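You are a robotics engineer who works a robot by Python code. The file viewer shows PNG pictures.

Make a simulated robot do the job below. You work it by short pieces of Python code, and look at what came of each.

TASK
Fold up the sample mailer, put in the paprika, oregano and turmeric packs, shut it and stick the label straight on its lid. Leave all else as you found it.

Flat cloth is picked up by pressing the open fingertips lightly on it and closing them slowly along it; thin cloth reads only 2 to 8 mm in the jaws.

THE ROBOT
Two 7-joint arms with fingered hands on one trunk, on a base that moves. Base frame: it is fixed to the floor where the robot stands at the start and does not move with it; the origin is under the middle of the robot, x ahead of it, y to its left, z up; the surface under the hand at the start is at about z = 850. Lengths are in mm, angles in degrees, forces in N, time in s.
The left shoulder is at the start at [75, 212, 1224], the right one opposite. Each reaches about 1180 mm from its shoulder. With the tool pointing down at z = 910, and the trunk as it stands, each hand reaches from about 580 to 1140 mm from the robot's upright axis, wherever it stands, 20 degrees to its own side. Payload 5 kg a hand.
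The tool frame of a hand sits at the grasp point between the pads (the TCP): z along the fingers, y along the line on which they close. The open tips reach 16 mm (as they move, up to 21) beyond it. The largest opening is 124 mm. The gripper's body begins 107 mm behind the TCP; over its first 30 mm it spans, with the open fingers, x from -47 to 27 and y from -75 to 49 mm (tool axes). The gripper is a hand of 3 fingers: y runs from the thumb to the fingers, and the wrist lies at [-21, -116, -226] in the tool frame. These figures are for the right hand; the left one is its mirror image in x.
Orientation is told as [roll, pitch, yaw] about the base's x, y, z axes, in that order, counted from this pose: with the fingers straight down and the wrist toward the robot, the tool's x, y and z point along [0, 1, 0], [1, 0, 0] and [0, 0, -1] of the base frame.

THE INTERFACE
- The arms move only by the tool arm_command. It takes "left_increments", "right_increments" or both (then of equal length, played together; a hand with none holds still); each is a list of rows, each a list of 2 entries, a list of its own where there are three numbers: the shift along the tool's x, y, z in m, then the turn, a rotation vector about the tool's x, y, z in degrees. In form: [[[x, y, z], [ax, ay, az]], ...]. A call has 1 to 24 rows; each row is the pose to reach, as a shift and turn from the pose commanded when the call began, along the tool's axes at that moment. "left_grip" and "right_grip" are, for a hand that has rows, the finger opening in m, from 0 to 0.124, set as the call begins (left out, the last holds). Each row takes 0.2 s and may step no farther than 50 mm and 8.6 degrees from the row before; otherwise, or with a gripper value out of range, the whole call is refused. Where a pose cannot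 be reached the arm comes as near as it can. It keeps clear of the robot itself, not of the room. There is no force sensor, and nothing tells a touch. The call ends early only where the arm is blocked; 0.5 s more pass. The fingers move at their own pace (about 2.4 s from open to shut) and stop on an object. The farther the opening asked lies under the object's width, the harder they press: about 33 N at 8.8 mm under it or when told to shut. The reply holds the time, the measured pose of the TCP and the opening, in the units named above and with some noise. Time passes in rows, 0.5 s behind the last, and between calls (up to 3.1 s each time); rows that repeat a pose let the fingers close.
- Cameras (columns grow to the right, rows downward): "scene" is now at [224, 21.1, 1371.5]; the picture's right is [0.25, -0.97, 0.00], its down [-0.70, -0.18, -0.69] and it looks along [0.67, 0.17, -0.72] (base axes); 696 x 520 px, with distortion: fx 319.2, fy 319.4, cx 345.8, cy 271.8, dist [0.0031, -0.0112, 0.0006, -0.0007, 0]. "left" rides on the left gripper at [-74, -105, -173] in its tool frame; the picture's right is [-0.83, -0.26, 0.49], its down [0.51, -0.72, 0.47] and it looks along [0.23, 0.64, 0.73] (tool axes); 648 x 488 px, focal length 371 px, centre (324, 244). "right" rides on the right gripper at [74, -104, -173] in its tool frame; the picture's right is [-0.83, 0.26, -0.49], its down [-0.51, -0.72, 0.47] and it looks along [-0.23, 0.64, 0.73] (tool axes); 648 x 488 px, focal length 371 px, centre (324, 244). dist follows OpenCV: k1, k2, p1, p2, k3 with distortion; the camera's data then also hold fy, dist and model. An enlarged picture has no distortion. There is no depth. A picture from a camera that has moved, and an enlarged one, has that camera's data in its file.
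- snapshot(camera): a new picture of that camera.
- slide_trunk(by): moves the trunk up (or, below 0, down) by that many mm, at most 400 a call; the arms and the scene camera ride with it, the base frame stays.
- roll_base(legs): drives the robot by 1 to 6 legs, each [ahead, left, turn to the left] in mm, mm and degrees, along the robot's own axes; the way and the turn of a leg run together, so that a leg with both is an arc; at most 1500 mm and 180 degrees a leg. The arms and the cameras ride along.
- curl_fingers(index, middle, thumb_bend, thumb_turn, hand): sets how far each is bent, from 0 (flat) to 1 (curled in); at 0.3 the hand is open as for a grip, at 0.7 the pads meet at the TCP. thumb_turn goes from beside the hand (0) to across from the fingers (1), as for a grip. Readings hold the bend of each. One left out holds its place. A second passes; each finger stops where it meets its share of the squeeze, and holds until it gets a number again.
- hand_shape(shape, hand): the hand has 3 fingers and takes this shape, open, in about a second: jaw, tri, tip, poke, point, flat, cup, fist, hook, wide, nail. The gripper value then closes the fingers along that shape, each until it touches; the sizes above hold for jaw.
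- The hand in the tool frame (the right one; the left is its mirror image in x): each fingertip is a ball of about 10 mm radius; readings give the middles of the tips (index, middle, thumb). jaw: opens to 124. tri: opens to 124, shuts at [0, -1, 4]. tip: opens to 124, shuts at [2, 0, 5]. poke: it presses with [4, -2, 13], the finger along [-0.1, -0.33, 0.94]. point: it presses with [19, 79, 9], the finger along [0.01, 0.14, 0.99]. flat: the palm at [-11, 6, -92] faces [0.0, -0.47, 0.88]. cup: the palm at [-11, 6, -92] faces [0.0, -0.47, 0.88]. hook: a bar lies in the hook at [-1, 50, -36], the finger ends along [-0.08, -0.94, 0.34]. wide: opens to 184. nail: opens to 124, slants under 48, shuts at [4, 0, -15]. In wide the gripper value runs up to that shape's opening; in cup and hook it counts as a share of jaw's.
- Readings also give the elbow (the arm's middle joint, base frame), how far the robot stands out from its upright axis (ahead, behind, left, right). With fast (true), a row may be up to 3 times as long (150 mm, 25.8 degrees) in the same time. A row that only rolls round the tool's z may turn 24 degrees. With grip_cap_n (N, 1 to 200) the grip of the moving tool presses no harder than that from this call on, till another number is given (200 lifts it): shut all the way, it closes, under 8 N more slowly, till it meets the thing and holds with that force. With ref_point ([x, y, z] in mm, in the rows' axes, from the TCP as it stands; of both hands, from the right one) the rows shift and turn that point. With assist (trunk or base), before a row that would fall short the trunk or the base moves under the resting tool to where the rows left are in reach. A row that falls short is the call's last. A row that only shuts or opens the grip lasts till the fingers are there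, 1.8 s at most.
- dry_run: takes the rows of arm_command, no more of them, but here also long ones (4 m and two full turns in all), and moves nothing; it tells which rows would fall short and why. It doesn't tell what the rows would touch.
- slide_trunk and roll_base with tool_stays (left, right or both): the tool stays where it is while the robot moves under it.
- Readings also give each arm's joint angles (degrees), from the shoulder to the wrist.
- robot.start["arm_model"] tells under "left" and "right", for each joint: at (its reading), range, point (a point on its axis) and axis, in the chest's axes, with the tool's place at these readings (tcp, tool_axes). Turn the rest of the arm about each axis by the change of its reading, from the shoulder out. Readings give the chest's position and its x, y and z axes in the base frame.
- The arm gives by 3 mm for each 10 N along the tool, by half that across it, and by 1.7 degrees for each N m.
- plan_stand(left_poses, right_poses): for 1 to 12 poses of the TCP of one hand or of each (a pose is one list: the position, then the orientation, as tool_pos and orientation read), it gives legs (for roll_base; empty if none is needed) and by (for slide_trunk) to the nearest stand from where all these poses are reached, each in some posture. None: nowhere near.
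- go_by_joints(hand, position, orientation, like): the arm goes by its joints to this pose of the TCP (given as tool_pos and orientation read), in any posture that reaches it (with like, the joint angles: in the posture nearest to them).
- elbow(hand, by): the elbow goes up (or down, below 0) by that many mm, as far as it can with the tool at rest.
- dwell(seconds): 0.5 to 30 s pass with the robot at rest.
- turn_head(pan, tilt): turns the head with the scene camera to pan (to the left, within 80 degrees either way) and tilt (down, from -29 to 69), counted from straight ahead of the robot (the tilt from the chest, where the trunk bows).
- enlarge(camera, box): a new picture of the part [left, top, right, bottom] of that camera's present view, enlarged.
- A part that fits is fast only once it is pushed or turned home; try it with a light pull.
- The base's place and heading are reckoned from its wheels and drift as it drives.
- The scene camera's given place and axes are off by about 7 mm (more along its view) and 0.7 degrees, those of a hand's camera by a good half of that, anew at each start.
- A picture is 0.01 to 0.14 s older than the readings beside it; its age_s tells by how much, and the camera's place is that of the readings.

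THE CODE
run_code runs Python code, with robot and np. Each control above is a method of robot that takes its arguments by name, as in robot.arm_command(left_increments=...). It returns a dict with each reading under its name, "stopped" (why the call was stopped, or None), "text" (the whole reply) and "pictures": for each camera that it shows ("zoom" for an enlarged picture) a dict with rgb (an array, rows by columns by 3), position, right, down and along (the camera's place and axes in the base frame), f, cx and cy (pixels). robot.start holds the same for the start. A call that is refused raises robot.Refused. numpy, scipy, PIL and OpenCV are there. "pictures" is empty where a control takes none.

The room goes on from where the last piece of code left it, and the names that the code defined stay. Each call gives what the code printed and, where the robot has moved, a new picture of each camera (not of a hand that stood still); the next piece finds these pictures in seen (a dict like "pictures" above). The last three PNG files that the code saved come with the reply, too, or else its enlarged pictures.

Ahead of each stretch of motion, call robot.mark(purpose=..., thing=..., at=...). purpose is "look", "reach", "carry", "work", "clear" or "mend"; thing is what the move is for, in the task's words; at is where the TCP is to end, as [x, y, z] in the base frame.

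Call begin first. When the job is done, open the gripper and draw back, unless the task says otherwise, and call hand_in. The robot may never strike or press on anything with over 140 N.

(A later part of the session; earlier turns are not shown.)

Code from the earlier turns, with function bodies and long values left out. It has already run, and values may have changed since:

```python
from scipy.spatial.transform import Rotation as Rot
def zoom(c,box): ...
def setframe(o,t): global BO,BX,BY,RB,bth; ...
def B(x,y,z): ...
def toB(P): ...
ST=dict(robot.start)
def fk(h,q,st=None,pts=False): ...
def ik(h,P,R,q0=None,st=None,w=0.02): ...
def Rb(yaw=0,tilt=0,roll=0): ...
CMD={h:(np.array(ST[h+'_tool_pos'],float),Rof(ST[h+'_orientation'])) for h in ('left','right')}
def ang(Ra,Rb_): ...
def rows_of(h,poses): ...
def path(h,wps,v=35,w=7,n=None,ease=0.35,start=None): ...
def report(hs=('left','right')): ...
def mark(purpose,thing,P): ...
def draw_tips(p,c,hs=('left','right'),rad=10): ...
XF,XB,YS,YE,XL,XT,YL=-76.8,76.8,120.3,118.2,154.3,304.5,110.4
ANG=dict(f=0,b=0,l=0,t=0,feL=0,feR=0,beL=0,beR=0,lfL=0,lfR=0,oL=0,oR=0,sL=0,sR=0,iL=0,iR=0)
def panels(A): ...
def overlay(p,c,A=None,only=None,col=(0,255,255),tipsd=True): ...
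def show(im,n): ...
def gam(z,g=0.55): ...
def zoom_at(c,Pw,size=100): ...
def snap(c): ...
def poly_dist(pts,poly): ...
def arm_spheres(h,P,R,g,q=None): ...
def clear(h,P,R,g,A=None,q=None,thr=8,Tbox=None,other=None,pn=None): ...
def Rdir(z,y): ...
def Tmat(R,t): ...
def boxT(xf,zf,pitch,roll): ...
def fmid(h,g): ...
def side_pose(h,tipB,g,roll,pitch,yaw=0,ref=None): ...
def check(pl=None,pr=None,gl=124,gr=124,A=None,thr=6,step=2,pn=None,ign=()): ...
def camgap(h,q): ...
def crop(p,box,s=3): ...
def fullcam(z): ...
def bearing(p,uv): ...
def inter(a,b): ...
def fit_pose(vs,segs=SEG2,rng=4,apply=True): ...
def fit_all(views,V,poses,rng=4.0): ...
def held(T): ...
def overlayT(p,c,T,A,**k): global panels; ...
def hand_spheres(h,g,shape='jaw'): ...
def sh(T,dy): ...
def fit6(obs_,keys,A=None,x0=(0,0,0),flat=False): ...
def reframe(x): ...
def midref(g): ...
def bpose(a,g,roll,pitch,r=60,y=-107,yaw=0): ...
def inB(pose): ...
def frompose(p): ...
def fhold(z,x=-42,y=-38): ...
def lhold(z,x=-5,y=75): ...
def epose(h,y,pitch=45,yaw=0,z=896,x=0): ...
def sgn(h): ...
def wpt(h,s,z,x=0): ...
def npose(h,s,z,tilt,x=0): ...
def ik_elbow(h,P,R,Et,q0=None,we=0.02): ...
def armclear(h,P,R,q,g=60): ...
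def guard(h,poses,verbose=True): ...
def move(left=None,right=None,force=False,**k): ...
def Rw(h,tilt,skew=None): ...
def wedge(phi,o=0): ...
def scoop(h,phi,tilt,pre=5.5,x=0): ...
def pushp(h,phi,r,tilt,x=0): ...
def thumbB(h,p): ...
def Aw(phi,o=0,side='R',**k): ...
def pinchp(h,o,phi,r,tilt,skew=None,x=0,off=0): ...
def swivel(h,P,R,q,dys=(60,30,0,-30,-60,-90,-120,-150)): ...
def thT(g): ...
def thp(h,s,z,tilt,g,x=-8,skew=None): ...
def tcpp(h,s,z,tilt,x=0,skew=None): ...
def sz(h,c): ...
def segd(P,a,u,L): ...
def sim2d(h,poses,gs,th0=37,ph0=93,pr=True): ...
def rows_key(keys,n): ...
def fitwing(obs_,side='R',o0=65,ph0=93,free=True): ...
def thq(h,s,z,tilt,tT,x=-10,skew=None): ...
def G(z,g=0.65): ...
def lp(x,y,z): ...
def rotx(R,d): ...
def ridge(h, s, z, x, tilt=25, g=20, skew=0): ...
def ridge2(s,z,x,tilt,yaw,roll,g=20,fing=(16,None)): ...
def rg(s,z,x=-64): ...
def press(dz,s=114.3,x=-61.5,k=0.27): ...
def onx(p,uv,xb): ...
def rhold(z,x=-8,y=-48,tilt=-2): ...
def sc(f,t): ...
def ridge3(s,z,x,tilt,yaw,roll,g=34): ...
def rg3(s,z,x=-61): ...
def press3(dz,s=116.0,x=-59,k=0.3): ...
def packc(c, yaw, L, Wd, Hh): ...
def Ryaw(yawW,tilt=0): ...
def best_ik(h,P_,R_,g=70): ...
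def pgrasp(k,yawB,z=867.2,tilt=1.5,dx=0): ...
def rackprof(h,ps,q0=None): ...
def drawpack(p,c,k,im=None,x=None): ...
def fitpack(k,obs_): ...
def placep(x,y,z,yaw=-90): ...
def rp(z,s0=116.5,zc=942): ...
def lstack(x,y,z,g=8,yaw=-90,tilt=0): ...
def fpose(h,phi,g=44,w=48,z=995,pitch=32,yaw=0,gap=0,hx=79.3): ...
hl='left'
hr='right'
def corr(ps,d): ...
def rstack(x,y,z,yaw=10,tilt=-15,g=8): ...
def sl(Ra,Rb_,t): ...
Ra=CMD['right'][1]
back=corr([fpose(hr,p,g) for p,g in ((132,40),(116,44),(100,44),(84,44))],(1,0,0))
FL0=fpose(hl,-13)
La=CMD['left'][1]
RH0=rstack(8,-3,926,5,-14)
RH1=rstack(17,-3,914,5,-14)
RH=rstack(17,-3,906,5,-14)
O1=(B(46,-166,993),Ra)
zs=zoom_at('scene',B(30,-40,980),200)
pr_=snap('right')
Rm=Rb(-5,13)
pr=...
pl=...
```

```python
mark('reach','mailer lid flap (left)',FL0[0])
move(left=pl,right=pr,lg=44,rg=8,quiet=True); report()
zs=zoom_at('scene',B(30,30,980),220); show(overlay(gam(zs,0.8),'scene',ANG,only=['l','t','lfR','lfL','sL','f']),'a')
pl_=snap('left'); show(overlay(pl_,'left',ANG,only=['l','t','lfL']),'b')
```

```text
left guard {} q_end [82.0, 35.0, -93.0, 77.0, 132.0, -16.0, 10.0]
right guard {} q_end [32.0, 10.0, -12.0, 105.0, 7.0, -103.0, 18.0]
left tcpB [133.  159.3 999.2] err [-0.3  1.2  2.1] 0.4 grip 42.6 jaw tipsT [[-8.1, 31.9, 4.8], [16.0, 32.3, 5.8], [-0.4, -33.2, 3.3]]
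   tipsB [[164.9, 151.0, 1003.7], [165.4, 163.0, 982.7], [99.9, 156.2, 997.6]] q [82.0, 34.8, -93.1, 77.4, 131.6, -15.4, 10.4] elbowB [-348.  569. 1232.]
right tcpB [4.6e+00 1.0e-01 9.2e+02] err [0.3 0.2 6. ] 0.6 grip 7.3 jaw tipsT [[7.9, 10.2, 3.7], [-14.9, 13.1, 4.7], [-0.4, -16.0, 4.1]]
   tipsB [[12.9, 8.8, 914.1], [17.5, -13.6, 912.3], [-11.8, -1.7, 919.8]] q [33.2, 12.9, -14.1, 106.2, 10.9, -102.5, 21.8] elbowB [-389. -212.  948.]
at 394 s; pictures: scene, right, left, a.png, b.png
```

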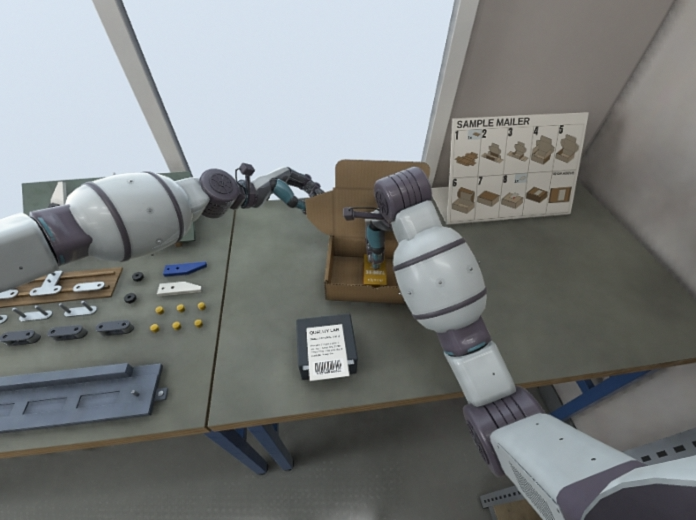

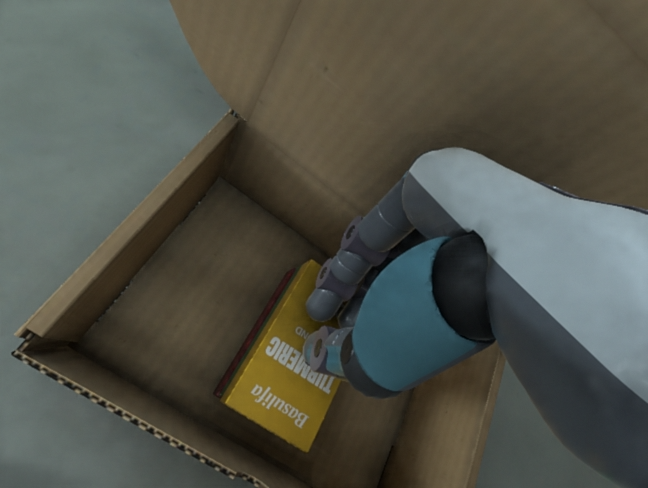

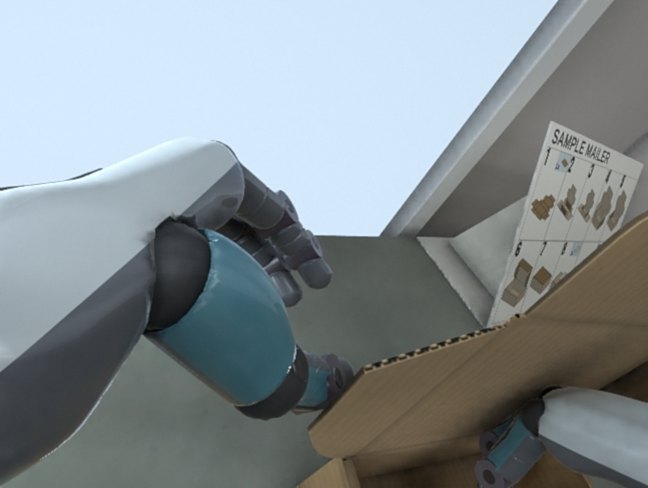

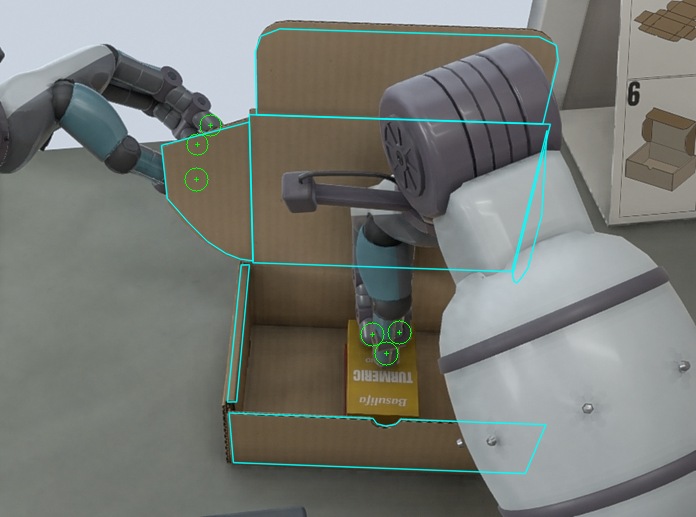

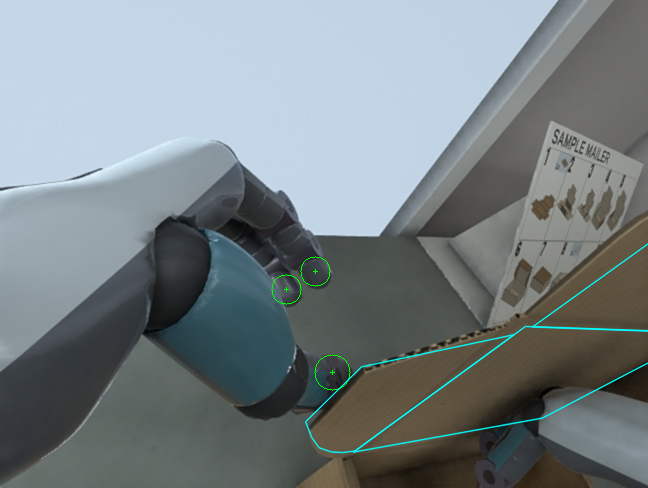

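```python
mark('work','mailer lid flap (left)',fpose(hl,140,31)[0])
RH2=rstack(16.5,-3,903.5,5,-14)
pl=corr([fpose(hl,p) for p in (-11,-6,1,10,21,33,46,59,71,80)],(1,-1,0))
move(left=pl,right=[RH2],quiet=True); report()
A=dict(ANG); A['lfL']=80
zs=zoom_at('scene',B(30,30,980),220); show(overlay(gam(zs,0.8),'scene',A,only=['l','t','lfR','lfL','sL','f']),'a')
```

```text
left guard {} q_end [88.0, 39.0, -105.0, 90.0, 130.0, -4.0, 17.0]
right guard {} q_end [33.0, 13.0, -14.0, 106.0, 11.0, -102.0, 22.0]
left tcpB [ 64.9 133.9 998.9] err [-2.1  1.4  1.8] 0.4 grip 45.2 jaw tipsT [[-8.1, 31.9, 4.8], [16.0, 32.3, 5.8], [1.5, -35.3, 4.0]]
   tipsB [[96.8, 125.6, 1003.4], [97.3, 137.6, 982.4], [29.7, 131.3, 995.3]] q [88.6, 38.7, -105.3, 90.6, 127.6, -4.0, 19.8] elbowB [-361.  596. 1272.]
right tcpB [  3.7  -1.2 919.7] err [-0.1 -1.1  8.2] 0.9 grip 7.4 jaw tipsT [[8.8, 12.5, 4.6], [-16.1, 13.4, 5.5], [-0.4, -16.0, 4.1]]
   tipsB [[14.0, 8.6, 912.4], [16.8, -16.1, 911.1], [-12.8, -3.0, 919.4]] q [33.1, 12.9, -14.0, 106.4, 10.9, -102.3, 21.8] elbowB [-390. -215.  948.]
at 397 s; pictures: scene, left, a.png
```

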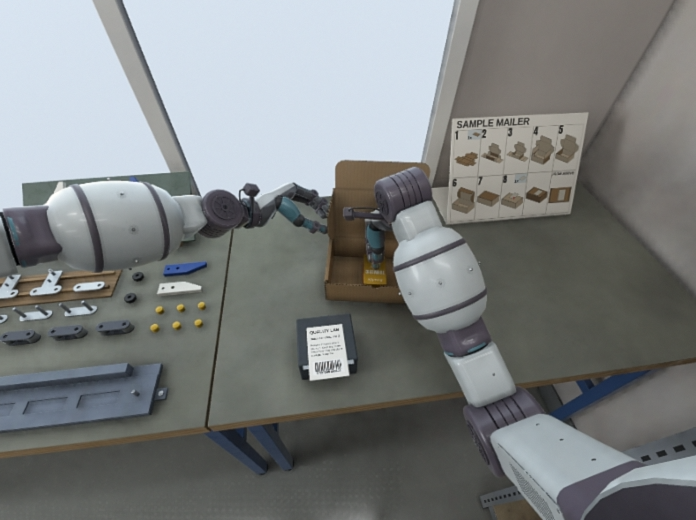

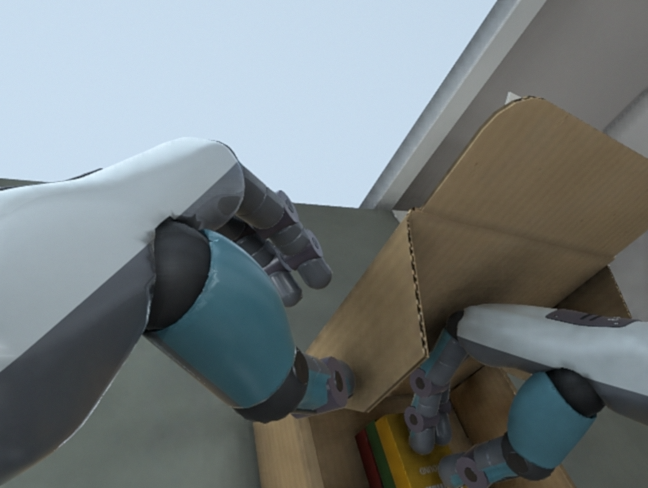

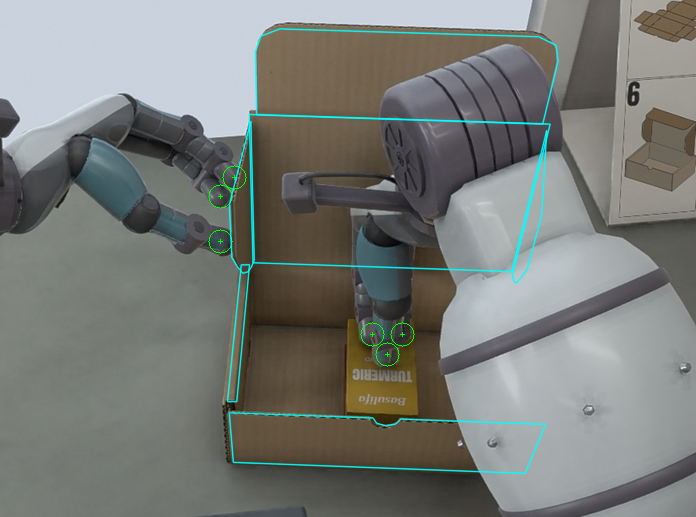

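```python
p1=corr([fpose(hl,p) for p in (90,101,112,121)],(2.5,-1,0)); p2=corr([fpose(hl,p,g) for p,g in ((128,37),(134,33),(139,31),(141,31))],(2,-1,0))
check(pl=p1+p2,gl=[44,44,31],gr=8,A=lambda s:{**ANG,'lfL':90+50*s},step=1,thr=10,ign=('lfL',))
print(robot.dry_run(left_increments=rows_of(hl,p1+p2))['text'][:400])
move(left=p1,quiet=True)
move(left=p2,lg=31,quiet=True); report()
A=dict(ANG); A['lfL']=140
zs=zoom_at('scene',B(30,30,980),220); show(overlay(gam(zs,0.8),'scene',A,only=['l','t','lfR','lfL','sL','f']),'a')
```

```text
n 8 {'L:index_tip/l': (5.0, 7), 'L:middle_tip/l': (5.0, 7)}
   left [93.0, 33.0, -113.0, 91.0, 130.0, 2.0, 23.0] elbow [-327.  565. 1300.]
every row is in reach
left fingertips at the last pose, as now bent (base frame): [[837.0, 241.0, 1002.0], [835.0, 254.0, 981.0], [769.0, 240.0, 995.0]]
left guard {} q_end [92.0, 35.0, -111.0, 91.0, 129.0, 0.0, 22.0]
left guard {} q_end [93.0, 33.0, -113.0, 91.0, 130.0, 2.0, 24.0]
left tcpB [ 66.6  84.2 999.4] err [-1.   1.4  2.3] 0.4 grip 33.8 jaw tipsT [[-8.1, 25.2, 5.5], [16.2, 24.4, 3.7], [0.4, -24.6, 3.1]]
   tipsB [[91.8, 75.3, 1003.5], [91.1, 89.8, 983.8], [42.0, 81.8, 997.3]] q [94.4, 33.2, -114.0, 91.3, 129.5, 3.0, 24.1] elbowB [-323.  563. 1305.]
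right tcpB [ 3.500e+00 -9.000e-01  9.196e+02] err [-0.3 -0.8  8.1] 0.7 grip 8.1 jaw tipsT [[7.8, 14.2, 4.6], [-15.1, 13.5, 4.6], [-0.4, -16.0, 4.1]]
   tipsB [[15.5, 8.0, 911.9], [16.8, -14.8, 911.8], [-12.9, -2.8, 919.4]] q [33.1, 12.9, -14.0, 106.2, 11.0, -102.4, 21.8] elbowB [-391. -213.  946.]
at 400 s; pictures: scene, left, a.png
```

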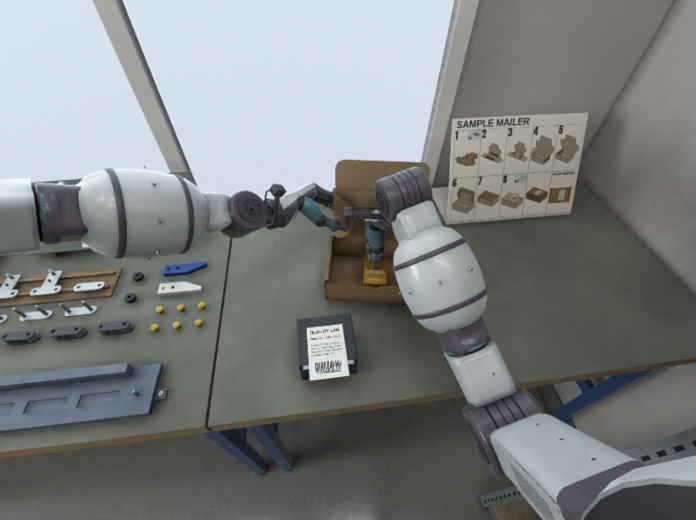

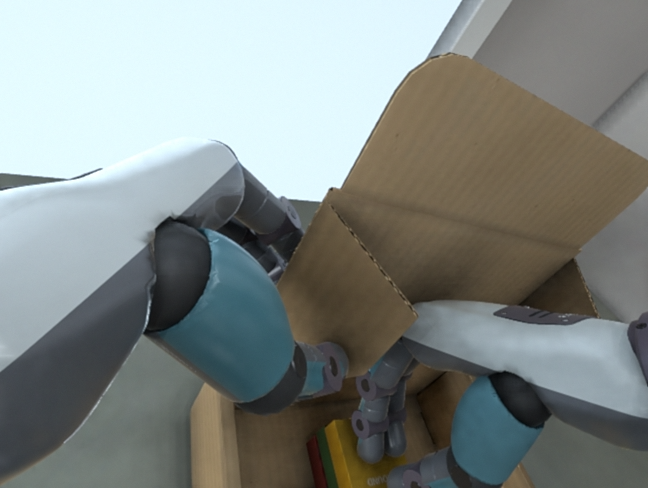

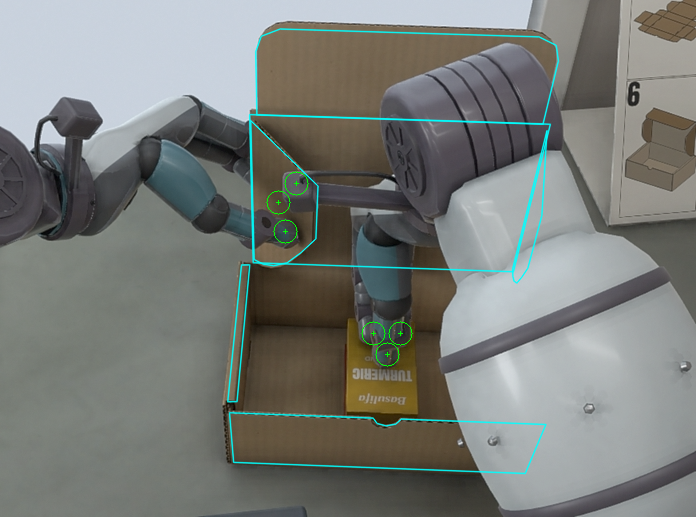

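```python
La=CMD['left'][1]
backL=corr([fpose(hl,p,g) for p,g in ((131,40),(116,44),(100,44),(84,44))],(2,0,0))
OL=(B(72,170,998),La)
mark('clear','mailer lid flap (left)',OL[0])
move(left=backL+path(hl,[OL],v=20,start=backL[-1]),lg=44,quiet=True); report(['left'])
ANG['lfL']=93
zs=zoom_at('scene',B(30,30,980),220); show(overlay(gam(zs,0.8),'scene',ANG,only=['l','t','lfR','lfL','sL','f']),'a')
pl_=snap('left'); show(overlay(pl_,'left',ANG,only=['l','t','lfL','lfR']),'b')
```

```text
left guard {} q_end [84.0, 41.0, -98.0, 88.0, 128.0, -10.0, 16.0]
left tcpB [ 72.6 169.2 998.7] err [ 0.6 -0.8  0.7] 0.3 grip 43.4 jaw tipsT [[-7.8, 32.1, 4.6], [16.2, 30.7, 5.5], [0.7, -32.7, 4.2]]
   tipsB [[104.7, 161.2, 1003.0], [103.4, 173.2, 982.2], [40.0, 166.1, 995.8]] q [83.8, 41.4, -97.8, 88.6, 127.0, -9.8, 16.2] elbowB [-384.  611. 1250.]
at 402 s; pictures: scene, left, a.png, b.png
```

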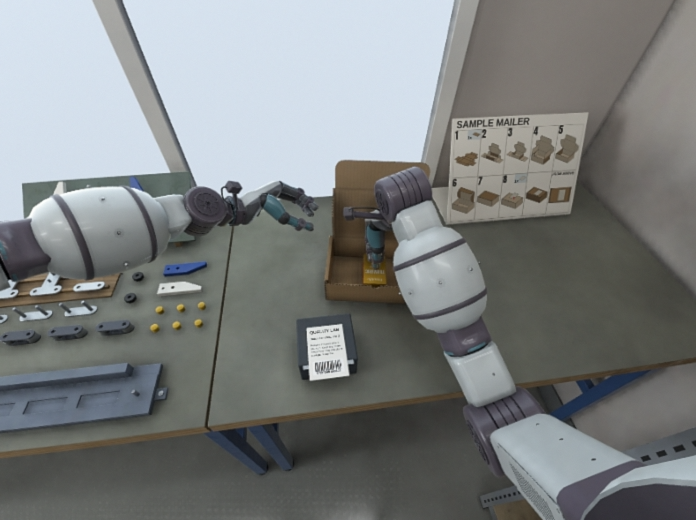

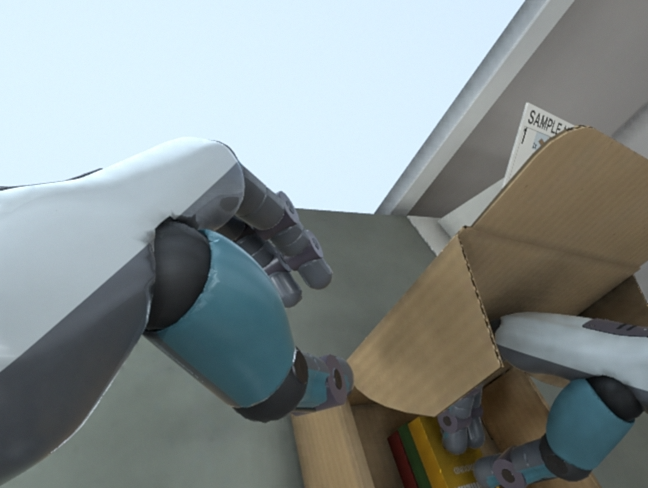

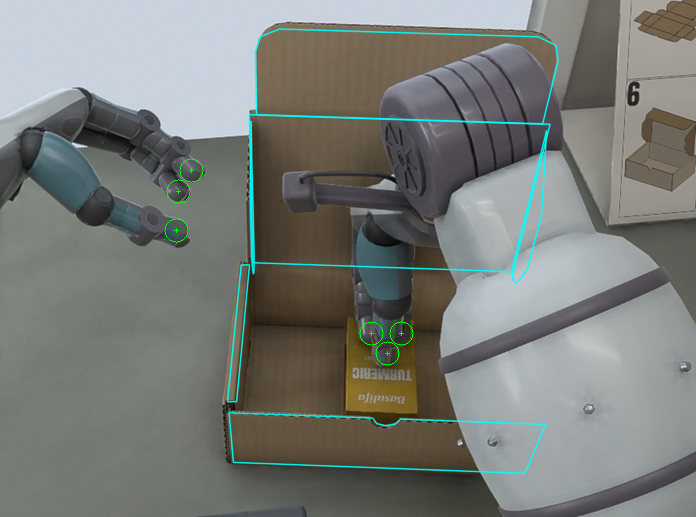

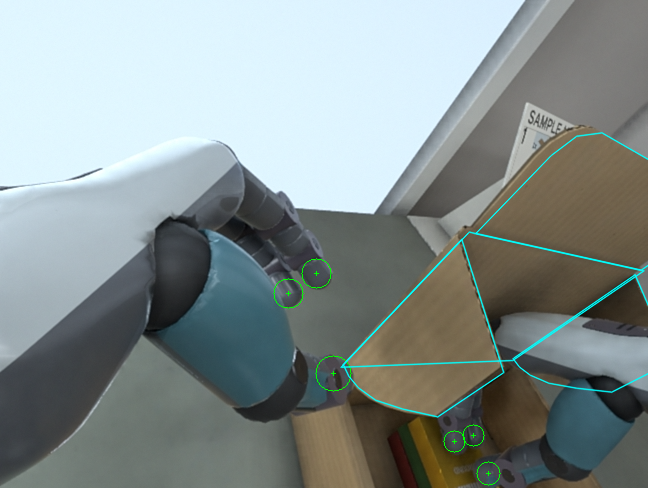

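```python
print(XF,XB,XL,XT,YL)
for g in (60,80,100):
    n,c,r=hand_spheres('right',g)
    print(g,'thumb',c[n=='thumb'][[0,-1]].round(0).tolist(),c[n=='thumb_tip'][[0,-1]].round(0).tolist(),'mid',c[n=='middle'][[0,9,-1]].round(0).tolist())
A=dict(ANG); pn=panels(A); print(pn['l'].round(1),pn['t'][[0,3]].round(1),pn['f'][[1,2,4]].round(1))
def thumbpose(x,z,tilt,g=80,y=0,yaw=0):
    R=Rb(yaw,tilt); return (B(x,y,z)-R@np.array([0,-(g/2+10.5),3.5]),R)
for tilt in (0,10,20,30):
    P,R=thumbpose(77,1165,tilt); q,e,er=ik('right',P,R,ST['right_joint angles']); print(tilt,q.round(0).tolist(),round(e,1),round(er,1),rackprof('right',[(P,R)],q),toB(fk('right',q,pts=True)[2][3][0]).round(0))
    print('   ',robot.dry_run(right_increments=rows_of('right',[thumbpose(0,1100,tilt),(P,R)]))['text'][:300])
for tilt in (15,25,35):
    P,R=thumbpose(-86,937,tilt); q,e,er=ik('right',P,R,ST['right_joint angles']); print(tilt,q.round(0).tolist(),round(e,1),round(er,1),rackprof('right',[(P,R)],q),toB(fk('right',q,pts=True)[2][3][0]).round(0))
print({k:v for k,v in ST.items() if 'trunk' in k or 'chest' in k})
```

```text
-76.8 76.8 154.3 304.5 110.4
60 thumb [[0.0, -52.0, -65.0], [0.0, -47.0, -27.0]] [[0.0, -47.0, -27.0], [0.0, -40.0, 4.0]] mid [[-19.0, 38.0, -90.0], [-19.0, 64.0, -38.0], [-16.0, 53.0, -13.0]]
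80 thumb [[0.0, -54.0, -65.0], [0.0, -55.0, -29.0]] [[0.0, -55.0, -29.0], [0.0, -50.0, 3.0]] mid [[-19.0, 38.0, -90.0], [-19.0, 68.0, -39.0], [-16.0, 60.0, -15.0]]
100 thumb [[0.0, -56.0, -66.0], [0.0, -63.0, -30.0]] [[0.0, -63.0, -30.0], [0.0, -60.0, 3.0]] mid [[-19.0, 38.0, -90.0], [-19.0, 69.0, -46.0], [-16.0, 67.0, -16.0]]
[[  77.2 -110.4  928.5]
 [  77.2 -110.4 1078.7]
 [  77.2  110.4 1078.7]
 [  77.2  110.4  928.5]] [[  77.2 -105.  1078.7]
 [  77.2  -88.  1149.2]] [[ -83.8 -118.2  927.4]
 [ -83.8  -10.5  927.4]
 [ -82.7    0.   916.9]]
0 [57.0, 12.0, -13.0, 101.0, 8.0, -109.0, 22.0] 0.0 0.0 [(228, -108)] [-243. -179. 1067.]
    every row is in reach
right fingertips at the last pose, as now bent (base frame): [[883.0, 179.0, 1165.0], [886.0, 154.0, 1165.0], [855.0, 167.0, 1166.0]]
10 [53.0, 13.0, -14.0, 107.0, 4.0, -102.0, 23.0] 0.0 0.0 [(218, -101)] [-263. -190. 1044.]
    every row is in reach
right fingertips at the last pose, as now bent (base frame): [[883.0, 179.0, 1176.0], [885.0, 154.0, 1176.0], [855.0, 167.0, 1172.0]]
20 [49.0, 14.0, -15.0, 113.0, -0.0, -94.0, 24.0] 0.0 0.0 [(208, -94)] [-287. -202. 1021.]
    every row is in reach
right fingertips at the last pose, as now bent (base frame): [[880.0, 179.0, 1187.0], [883.0, 154.0, 1187.0], [854.0, 167.0, 1178.0]]
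30 [44.0, 14.0, -16.0, 117.0, -6.0, -85.0, 26.0] 0.0 0.0 [(195, -85)] [-315. -213.  998.]
    every row is in reach
right fingertips at the last pose, as now bent (base frame): [[876.0, 178.0, 1197.0], [878.0, 153.0, 1197.0], [851.0, 167.0, 1184.0]]
15 [18.0, 15.0, -18.0, 126.0, -10.0, -83.0, 31.0] 0.0 0.0 [(153, -82)] [-507. -252.  909.]
25 [13.0, 16.0, -19.0, 128.0, -18.0, -72.0, 35.0] 0.0 0.0 [(148, -72)] [-546. -264.  904.]
35 [7.0, 16.0, -20.0, 129.0, -28.0, -61.0, 40.0] 0.0 0.0 [(148, -60)] [-587. -270.  901.]
{'trunk travel left (down, up)': [-548.0, 15.0], 'chest position': [69.6, 138.1, 1369.6], 'chest axes': [[0.945, 0.2721, -0.1814], [-0.2767, 0.961, -0.0003], [0.1743, 0.0505, 0.9834]]}
at 402 s; pictures: scene
```

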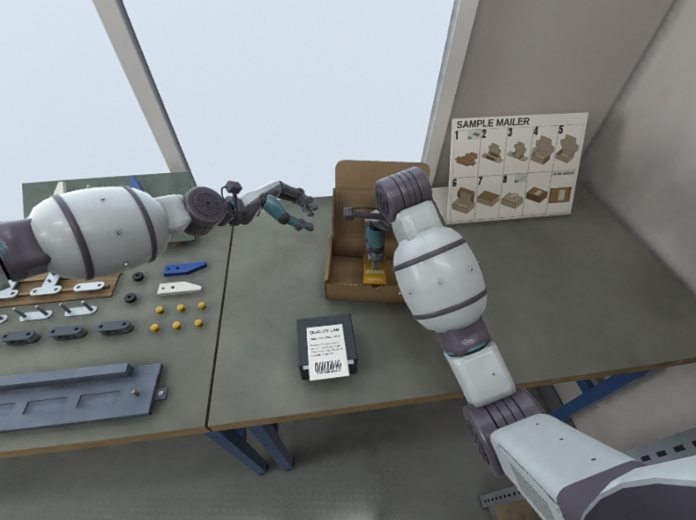

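```python
HX,HZ,LL,LT=78.2,928.5,150.2,70.5
def cm(phi,My): return My*(phi/31 if phi<31 else 1+0.14*(phi-31)/31)
def dirv(a): a=np.radians(a); return np.array([-np.sin(a),np.cos(a)])
def steer(lam,tau,nu,r=10.3):
    H=np.array([HX,HZ]); C=H+LL*dirv(lam); psi=lam+tau; tip=C+LT*dirv(psi); no=dirv(psi-90)
    rel=psi-nu
    if rel<=90: con=tip+no*np.clip(rel/10,-1,1); nn=dirv(nu)
    else: con=tip+no-dirv(psi)*r*np.radians(rel-90); nn=no
    ball=con+r*nn
    # moment (fold sense) = rx*Fz-rz*Fx
    Mx=np.array([[-(con-H)[1],(con-H)[0]],[-(con-C)[1],(con-C)[0]]])/1000
    F=np.linalg.solve(Mx,[cm(lam,.5),cm(tau,.48)]) if tau>0 else np.array([0,-6.])
    gam_=np.degrees(np.arctan2(F[0],-F[1])); nang=np.degrees(np.arctan2(-nn[0],nn[1]))
    return ball,tip,F,gam_,nang
KEY=[(0,0,4),(4,2,4),(8,8,5),(12,17,6),(18,28,8),(25,41,11),(33,55,14),(41,69,17),(49,83,20),(56,94,23),(60,99,25),(63,100,25),(66,100,25)]
for lam,tau,tilt in KEY:
    b,t,F,g_,n_=steer(lam,tau,8+tilt-4); print(lam,tau,tilt,'ball',b.round(1),'tip',t.round(1),'F',F.round(1),'dir',round(g_),'normal',round(n_))
def lback(x,y,z,yaw=48,pitch=32,g=2):
    _,R=epose('left',0,pitch,yaw,900,0); return (B(x,y,z)-R@np.array([0,-(g/2+10),4.]),R)
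for yw in (-60,-45,45,60):
    P,R=lback(89.5,8,913,yw); q,e,er=ik('left',P,R,ST['left_joint angles'])
    print(yw,(RB.T@R[:,2]).round(2),clear('left',P,R,2,A=ANG,q=q,thr=25),q.round(0).tolist(),round(e,1))
```

```text
0 0 4 ball [  76.  1159.4] tip [  78.2 1149.2] F [ 0. -6.] dir 0 normal 8
4 2 4 ball [  58.7 1158.6] tip [  60.4 1148.4] F [ 0.2 -5.7] dir 2 normal 8
8 8 5 ball [  36.9 1155.4] tip [  37.9 1145. ] F [  1.8 -13.2] dir 8 normal 9
12 17 6 ball [  11.9 1147.7] tip [  12.8 1137.1] F [  3.6 -14.6] dir 14 normal 10
18 28 8 ball [ -20.4 1131.1] tip [ -18.9 1120.3] F [  5.6 -14.3] dir 22 normal 12
25 41 11 ball [ -51.9 1104.2] tip [ -49.7 1093.3] F [  5.6 -10.4] dir 28 normal 15
33 55 14 ball [ -77.2 1067.7] tip [ -74.1 1056.9] F [ 5.3 -7.8] dir 34 normal 18
41 69 17 ball [ -90.6 1028.3] tip [ -86.6 1017.7] F [ 5.9 -6.4] dir 43 normal 21
49 83 20 ball [-92.7 990.4] tip [-87.5 979.9] F [ 7.  -5.6] dir 51 normal 42
56 94 23 ball [-88.4 962.2] tip [-81.6 951.4] F [ 8.1 -5. ] dir 58 normal 60
60 99 25 ball [-85.1 948.5] tip [-77.1 937.8] F [ 8.8 -4.6] dir 62 normal 69
63 100 25 ball [-84.7 940.1] tip [-76.2 929.3] F [ 9.2 -4.3] dir 65 normal 73
66 100 25 ball [-85.  932.1] tip [-76.1 921.2] F [ 9.5 -3.8] dir 68 normal 76
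-60 [-0.73 -0.42 -0.53] {'middle_tip/b': 19.0, 'thumb/b': 14.0, 'thumb_tip/b': 1.0, 'index/b': 23.0, 'index_tip/b': 8.0, 'index_tip/l': 10.0, 'thumb_tip/l': 8.0, 'thumb/l': 14.0, 'index/l': 23.0} [79.0, -8.0, -85.0, 9.0, 141.0, -82.0, -43.0] 16.5
-45 [-0.6  -0.6  -0.53] {'middle_tip/b': 23.0, 'thumb/b': 6.0, 'thumb_base/b': 19.0, 'thumb_tip/b': 0.0, 'index_tip/b': 13.0, 'index_tip/l': 15.0, 'thumb/l': 6.0, 'thumb_base/l': 13.0, 'thumb_tip/l': 6.0} [77.0, -5.0, -82.0, 13.0, 143.0, -76.0, -37.0] 0.2
45 [ 0.6  -0.6  -0.53] {'forearm/holder': -7.0, 'forearm/label': -6.0, 'wrist/f': 21.0, 'middle_tip/b': 12.0, 'thumb/b': 3.0, 'middle/b': -7.0, 'index/b': 13.0, 'thumb_tip/b': -11.0, 'index_tip/b': 20.0, 'palm/b': 16.0, 'middle_tip/l': 23.0, 'thumb/l': 3.0, 'middle/l': -11.0, 'index/l': -12.0, 'thumb_tip/l': -4.0, 'index_tip/l': 20.0, 'palm/l': -0.0, 'palm/beL': 4.0, 'middle/beL': 9.0, 'palm/lfL': -16.0, 'middle/lfL': -10.0, 'thumb_base/lfL': 24.0, 'index/lfL': 6.0, 'palm/oL': 1.0, 'middle/oL': 9.0, 'palm/sL': -2.0, 'middle/sL': 4.0, 'palm/iL': -2.0, 'middle/iL': 5.0} [39.0, 11.0, -53.0, 93.0, 163.0, 54.0, -58.0] 0.0
60 [ 0.73 -0.42 -0.53] {'forearm/holder': 18.0, 'forearm/label': 16.0, 'wrist/f': 20.0, 'middle_tip/b': 4.0, 'thumb/b': 4.0, 'middle/b': -12.0, 'index/b': 4.0, 'thumb_tip/b': -11.0, 'index_tip/b': 12.0, 'middle_tip/l': 15.0, 'thumb/l': 4.0, 'middle/l': -6.0, 'index/l': -11.0, 'thumb_tip/l': -4.0, 'index_tip/l': 12.0, 'palm/l': 21.0, 'palm/beL': 17.0, 'middle/beL': 17.0, 'palm/lfL': 2.0, 'middle/lfL': 1.0, 'index/lfL': 13.0, 'palm/oL': 13.0, 'middle/oL': 16.0, 'palm/sL': 8.0, 'middle/sL': 11.0, 'palm/iL': 9.0, 'middle/iL': 12.0} [56.0, 14.0, -78.0, 91.0, 163.0, 76.0, -28.0] 0.0
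at 402 s; pictures: none, as the robot has not moved
```

```python
print(toB(fk('left',ST['left_joint angles'],pts=True)[2][1][0]).round(0))
def wallgap(P,R,g):
    n,c,r=hand_spheres('left',g); cb=toB(P+c@R.T); pn=panels(ANG)
    d={k:poly_dist(cb,pn[k])-r-2 for k in ('b','l','t','lfL','oL')}; return n,cb,d
res=[]
for yaw in (-70,-80,-90,-100):
  for tilt in (10,25,40):
    for roll in (0,10,20):
        R=RB@Rot.from_euler('y',roll,degrees=True).as_matrix()@RB.T@Rb(yaw,tilt)
        x=130
        for it in range(4):
            P=B(x,15,912); n,cb,d=wallgap(P,R,4); x-=d['b'].min()
        P=B(x,15,912); n,cb,d=wallgap(P,R,4); i=d['b'].argmin()
        q,e,er=ik('left',P,R,ST['left_joint angles'])
        res.append((yaw,tilt,roll,round(x),str(n[i]),cb[i].round(0).tolist(),'lid',round(min(d['l'].min(),d['t'].min(),d['lfL'].min())),q.round(0).tolist(),round(e),round(ang(R,CMD['left'][1]))))
for r_ in res: print(r_)
```

```text
[-693.  261. 1366.]
(-70, 10, 0, 101, 'thumb', [91.0, 44.0, 933.0], 'lid', -31, [85.0, 15.0, -97.0, 67.0, 115.0, -36.0, -48.0], 0, 85)
(-70, 10, 10, 97, 'thumb', [90.0, 44.0, 935.0], 'lid', -12, [85.0, 12.0, -95.0, 59.0, 121.0, -46.0, -48.0], 0, 80)
(-70, 10, 20, 95, 'thumb_tip', [89.0, 26.0, 908.0], 'lid', -4, [85.0, 7.0, -94.0, 48.0, 126.0, -57.0, -48.0], 0, 76)
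(-70, 25, 0, 106, 'thumb', [91.0, 57.0, 933.0], 'lid', -22, [74.0, 18.0, -82.0, 66.0, 122.0, -35.0, -66.0], 0, 81)
(-70, 25, 10, 102, 'thumb', [91.0, 53.0, 931.0], 'lid', -17, [76.0, 16.0, -84.0, 61.0, 125.0, -41.0, -60.0], 0, 75)
(-70, 25, 20, 99, 'thumb', [92.0, 48.0, 928.0], 'lid', -4, [78.0, 13.0, -85.0, 54.0, 129.0, -49.0, -55.0], 0, 69)
(-70, 40, 0, 120, 'thumb_base', [95.0, 84.0, 933.0], 'lid', -20, [97.0, 8.0, -141.0, 60.0, 61.0, 45.0, 38.0], 0, 80)
(-70, 40, 10, 114, 'thumb_base', [93.0, 84.0, 937.0], 'lid', -11, [66.0, 15.0, -69.0, 58.0, 133.0, -43.0, -76.0], 0, 72)
(-70, 40, 20, 107, 'thumb_base', [91.0, 84.0, 940.0], 'lid', -4, [69.0, 15.0, -73.0, 55.0, 134.0, -46.0, -67.0], 0, 65)
(-80, 10, 0, 96, 'thumb', [91.0, 45.0, 933.0], 'lid', -21, [83.0, 13.0, -93.0, 61.0, 120.0, -45.0, -62.0], 0, 92)
(-80, 10, 10, 95, 'index_tip', [89.0, 1.0, 910.0], 'lid', -1, [83.0, 9.0, -92.0, 51.0, 125.0, -56.0, -62.0], 0, 87)
(-80, 10, 20, 95, 'index_tip', [89.0, 1.0, 911.0], 'lid', 6, [83.0, 2.0, -91.0, 37.0, 130.0, -68.0, -62.0], 0, 83)
(-80, 25, 0, 99, 'thumb', [91.0, 59.0, 933.0], 'lid', -21, [74.0, 15.0, -80.0, 60.0, 127.0, -47.0, -77.0], 0, 88)
(-80, 25, 10, 96, 'thumb', [92.0, 54.0, 930.0], 'lid', -6, [76.0, 12.0, -81.0, 53.0, 131.0, -54.0, -72.0], 0, 81)
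(-80, 25, 20, 94, 'index_tip', [89.0, 1.0, 915.0], 'lid', 1, [77.0, 8.0, -82.0, 43.0, 134.0, -62.0, -68.0], 0, 76)
(-80, 40, 0, 107, 'thumb_base', [95.0, 87.0, 933.0], 'lid', -15, [66.0, 13.0, -67.0, 52.0, 137.0, -54.0, -93.0], 0, 85)
(-80, 40, 10, 103, 'thumb_base', [94.0, 87.0, 935.0], 'lid', -4, [68.0, 12.0, -70.0, 48.0, 138.0, -57.0, -85.0], 0, 78)
(-80, 40, 20, 98, 'thumb_base', [93.0, 87.0, 936.0], 'lid', -2, [70.0, 10.0, -72.0, 44.0, 140.0, -60.0, -77.0], 0, 71)
(-90, 10, 0, 98, 'index', [90.0, -7.0, 925.0], 'lid', -6, [83.0, 9.0, -90.0, 53.0, 124.0, -56.0, -75.0], 0, 100)
(-90, 10, 10, 98, 'index_tip', [89.0, 2.0, 911.0], 'lid', 2, [83.0, 3.0, -90.0, 40.0, 129.0, -67.0, -75.0], 0, 95)
(-90, 10, 20, 98, 'index_tip', [89.0, 2.0, 912.0], 'lid', 4, [83.0, -11.0, -90.0, 10.0, 134.0, -84.0, -80.0], 1, 90)
(-90, 25, 0, 98, 'index', [90.0, -3.0, 930.0], 'lid', -7, [75.0, 11.0, -79.0, 49.0, 132.0, -60.0, -87.0], 0, 95)
(-90, 25, 10, 97, 'index_tip', [89.0, 2.0, 914.0], 'lid', 2, [77.0, 6.0, -81.0, 39.0, 135.0, -68.0, -83.0], 0, 89)
(-90, 25, 20, 97, 'index_tip', [89.0, 2.0, 915.0], 'lid', 4, [79.0, -3.0, -82.0, 19.0, 139.0, -80.0, -82.0], 0, 83)
(-90, 40, 0, 98, 'index_tip', [89.0, 3.0, 928.0], 'lid', -7, [70.0, 8.0, -70.0, 41.0, 140.0, -67.0, -99.0], 0, 91)
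(-90, 40, 10, 96, 'index_tip', [89.0, 3.0, 917.0], 'lid', 2, [71.0, 5.0, -72.0, 33.0, 143.0, -72.0, -93.0], 0, 84)
(-90, 40, 20, 95, 'index_tip', [89.0, 3.0, 918.0], 'lid', 2, [74.0, -1.0, -74.0, 20.0, 146.0, -80.0, -88.0], 0, 77)
(-100, 10, 0, 102, 'index', [90.0, -5.0, 925.0], 'lid', -4, [83.0, 4.0, -89.0, 42.0, 127.0, -67.0, -87.0], 0, 107)
(-100, 10, 10, 100, 'index', [90.0, -5.0, 927.0], 'lid', 0, [83.0, -6.0, -90.0, 21.0, 132.0, -81.0, -90.0], 0, 102)
(-100, 10, 20, 100, 'index_tip', [89.0, 4.0, 913.0], 'lid', 3, [83.0, -11.0, -90.0, 9.0, 134.0, -87.0, -88.0], 10, 98)
(-100, 25, 0, 101, 'index', [90.0, -1.0, 930.0], 'lid', -1, [78.0, 3.0, -81.0, 33.0, 135.0, -74.0, -98.0], 0, 102)
(-100, 25, 10, 99, 'index_tip', [89.0, 4.0, 914.0], 'lid', 1, [80.0, -8.0, -83.0, 9.0, 140.0, -87.0, -99.0], 2, 96)
(-100, 25, 20, 99, 'index_tip', [89.0, 4.0, 916.0], 'lid', 3, [80.0, -8.0, -83.0, 9.0, 141.0, -87.0, -91.0], 10, 91)
(-100, 40, 0, 100, 'index_tip', [89.0, 4.0, 928.0], 'lid', -1, [76.0, -6.0, -75.0, 10.0, 145.0, -88.0, -111.0], 1, 98)
(-100, 40, 10, 98, 'index_tip', [89.0, 4.0, 918.0], 'lid', 2, [76.0, -6.0, -76.0, 9.0, 146.0, -88.0, -103.0], 7, 91)
(-100, 40, 20, 97, 'index_tip', [89.0, 4.0, 919.0], 'lid', 2, [76.0, -6.0, -76.0, 9.0, 148.0, -88.0, -94.0], 12, 85)
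at 402 s; pictures: none, as the robot has not moved
```

```python
RBK=RB@Rot.from_euler('y',17,degrees=True).as_matrix()@RB.T@Rb(-81,14)
BK=(B(96,15,912),RBK); La=CMD['left'][1]
pl=path(hl,[(B(125,185,1003),sl(La,RBK,0.15)),(B(150,150,985),sl(La,RBK,0.55)),(B(135,70,945),sl(La,RBK,0.95)),(B(112,20,916),RBK),(B(101,15,912),RBK)],v=24,w=6,n=21)+path(hl,[BK],n=3,start=(B(101,15,912),RBK),ease=0)
T0=thumbpose(76,1174,4)
Rr=CMD['right'][1]
pr=path(hr,[rstack(8,-3,930,5,-13),(B(-18,0,975),Rb(3,-8)),(B(-32,0,1080),Rb(0,0)),(B(-22,0,1172),Rb(0,6)),(B(40,0,1196),Rb(0,6)),(T0[0]+[0,0,10],T0[1]),T0],v=30,w=6,n=24)
check(pl=pl,pr=pr,gl=[44,4,4],gr=[8,80,80],A=ANG,step=1,thr=12); print(rackprof('right',pr))
print(robot.dry_run(left_increments=rows_of(hl,pl),right_increments=rows_of(hr,pr))['text'][:200])
```

```text
n 24 {'R:palm/l': (7.0, 0), 'R:middle/l': (4.0, 0), 'L:index_tip/b': (2.0, 23), 'L:thumb_tip/b': (4.0, 23), 'L:thumb/b': (6.0, 23), 'L:index/b': (6.0, 23), 'L:index_tip/l': (6.0, 23), 'L:thumb_tip/l': (7.0, 23), 'L:thumb/l': (6.0, 23), 'L:index/l': (6.0, 23), 'L:thumb_base/l': (8.0, 23)}
   left [79.0, 5.0, -83.0, 42.0, 124.0, -66.0, -63.0] elbow [-251.  348. 1199.]
   right [62.0, 26.0, -28.0, 103.0, 22.0, -103.0, 38.0] elbow [-227. -281. 1116.]
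[(177, -103), (177, -104), (176, -105), (175, -105), (175, -106), (176, -107), (178, -109), (180, -110), (183, -112), (187, -113), (155, -113), (136, -113), (128, -113), (122, -113), (128, -113), (134, -112), (140, -111), (145, -110), (148, -109), (152, -107), (155, -106), (159, -105), (162, -103), (161, -102)]
every row is in reach
left fingertips at the last pose, as now bent (base frame): [[840.0, 149.0, 916.0], [862.0, 156.0, 909.0], [829.0, 212.0, 902.0]]
right fingertips at the last pose, as now bent (
at 402 s; pictures: scene
```

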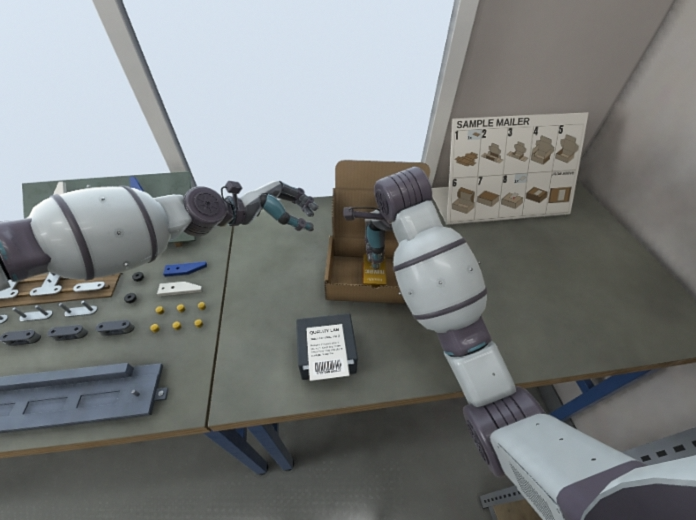

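```python
pr=path(hr,[rstack(8,-3,930,5,-13),(B(-18,0,975),Rb(3,-3)),(B(-30,0,1075),Rb(0,13)),(B(-22,0,1166),Rb(0,19)),(B(40,0,1192),Rb(0,14)),(T0[0]+[0,0,8]-RB[:,0]*8,Rb(0,6)),T0],v=30,w=6,n=24)
check(pl=pl,pr=pr,gl=[44,4,4],gr=[8,80,80],A=ANG,step=1,thr=12); print(rackprof('right',pr))
mark('reach','mailer lid',T0[0])
move(left=pl,right=pr,lg=4,rg=80,quiet=True); report()
zs=zoom_at('scene',B(30,30,1020),240); show(overlay(gam(zs,0.8),'scene',ANG,only=['l','t','lfR','lfL','sL','f']),'a')
zr=zoom_at('right',B(77,0,1150),200); show(overlay(gam(zr,0.8),'right',ANG,only=['t']),'b')
```

```text
n 24 {'R:palm/l': (7.0, 0), 'R:middle/l': (4.0, 0), 'L:index_tip/b': (2.0, 23), 'L:thumb_tip/b': (4.0, 23), 'L:thumb/b': (6.0, 23), 'L:index/b': (6.0, 23), 'L:index_tip/l': (6.0, 23), 'L:thumb_tip/l': (7.0, 23), 'L:thumb/l': (6.0, 23), 'L:index/l': (6.0, 23), 'L:thumb_base/l': (8.0, 23)}
   left [79.0, 5.0, -83.0, 42.0, 124.0, -66.0, -63.0] elbow [-251.  348. 1199.]
   right [56.0, 11.0, -13.0, 103.0, 5.0, -107.0, 21.0] elbow [-248. -174. 1060.]
[(177, -103), (177, -104), (174, -103), (170, -102), (166, -101), (164, -101), (163, -101), (162, -101), (161, -101), (160, -100), (162, -101), (166, -102), (171, -103), (176, -105), (183, -106), (195, -106), (204, -107), (211, -107), (215, -107), (218, -107), (222, -107), (225, -107), (228, -107), (231, -107)]
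left guard {} q_end [79.0, 5.0, -83.0, 42.0, 124.0, -66.0, -63.0]
right guard {} q_end [56.0, 11.0, -13.0, 103.0, 5.0, -107.0, 21.0]
left tcpB [ 95.8  15.  912.6] err [-0.2  0.   0.6] 0.2 grip 4.7 jaw tipsT [[-8.3, 11.9, 3.7], [16.5, 11.0, 5.6], [0.4, -12.2, 4.5]]
   tipsB [[89.6, 1.4, 913.7], [112.3, 5.7, 904.6], [92.4, 25.7, 906.0]] q [79.1, 5.2, -81.5, 42.3, 122.1, -65.9, -62.6] elbowB [-248.  351. 1194.]
right tcpB [ 125.3    0.  1184. ] err [-0.8  0.   3. ] 0.2 grip 80.2 jaw tipsT [[9.1, 49.6, 5.4], [-15.8, 48.9, 5.4], [0.4, -50.3, 4.1]]
   tipsB [[175.1, 9.2, 1182.1], [174.5, -15.7, 1182.0], [75.4, 0.4, 1176.4]] q [56.7, 13.8, -15.0, 103.8, 8.7, -107.1, 24.2] elbowB [-237. -196. 1066.]
at 408 s; pictures: scene, right, left, a.png, b.png
```

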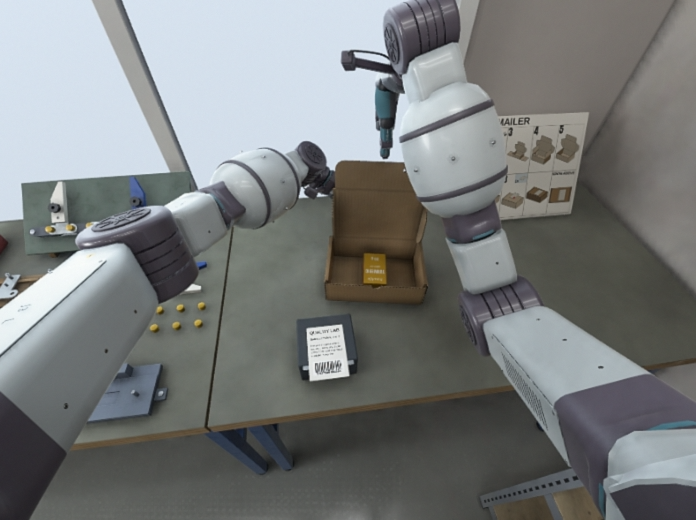

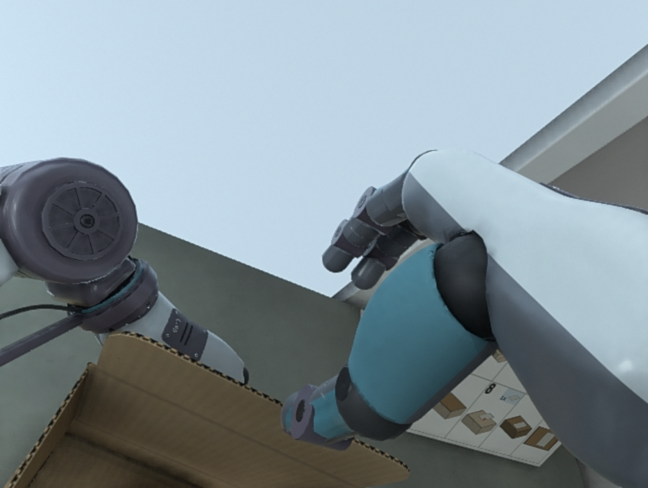

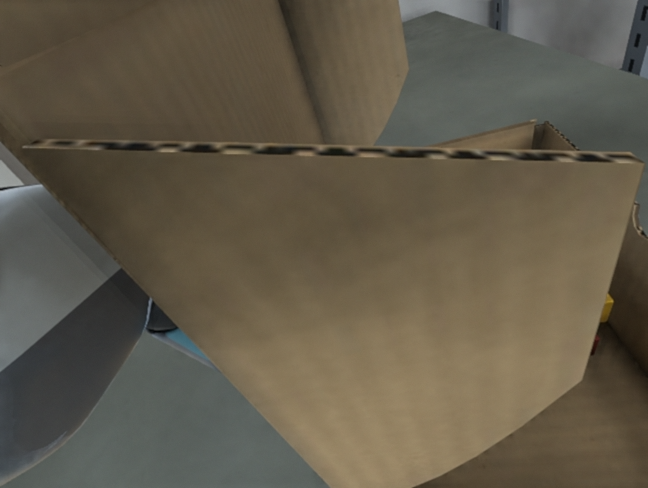

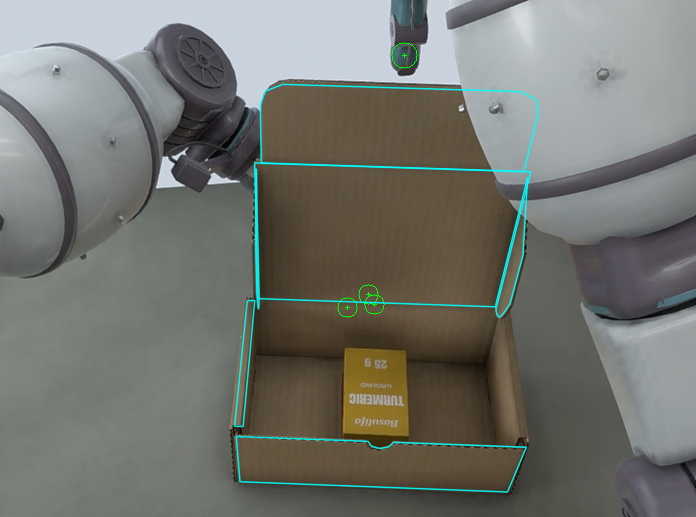

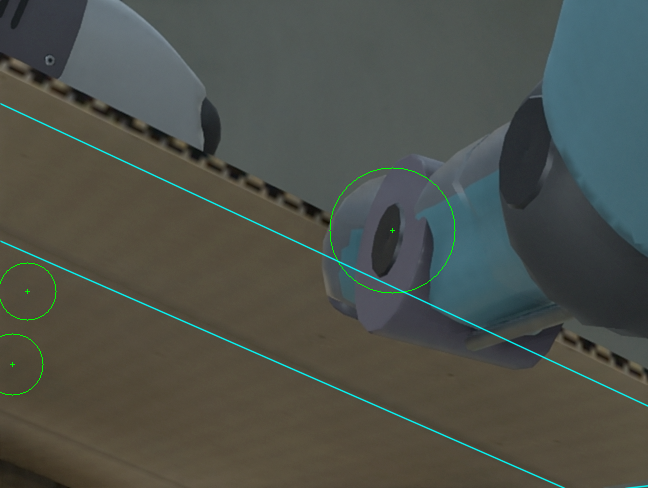

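```python
zs1=zoom_at('scene',B(80,0,1155),40); show(draw_tips(gam(zs1,0.8),'scene'),'a')
zs2=zoom_at('scene',B(-80,0,890),130); show(overlay(gam(zs2,0.8),'scene',ANG,only=['f','sL','sR'],tipsd=False),'b')
pr_=snap('right')
A=dict(ANG); A['l']=-1
show(overlay(gam(zoom('right',[60,280,420,487]),0.8),'right',A,only=['t','l','lfL']),'c')
```

```text
at 408 s; pictures: a.png, b.png, c.png
```

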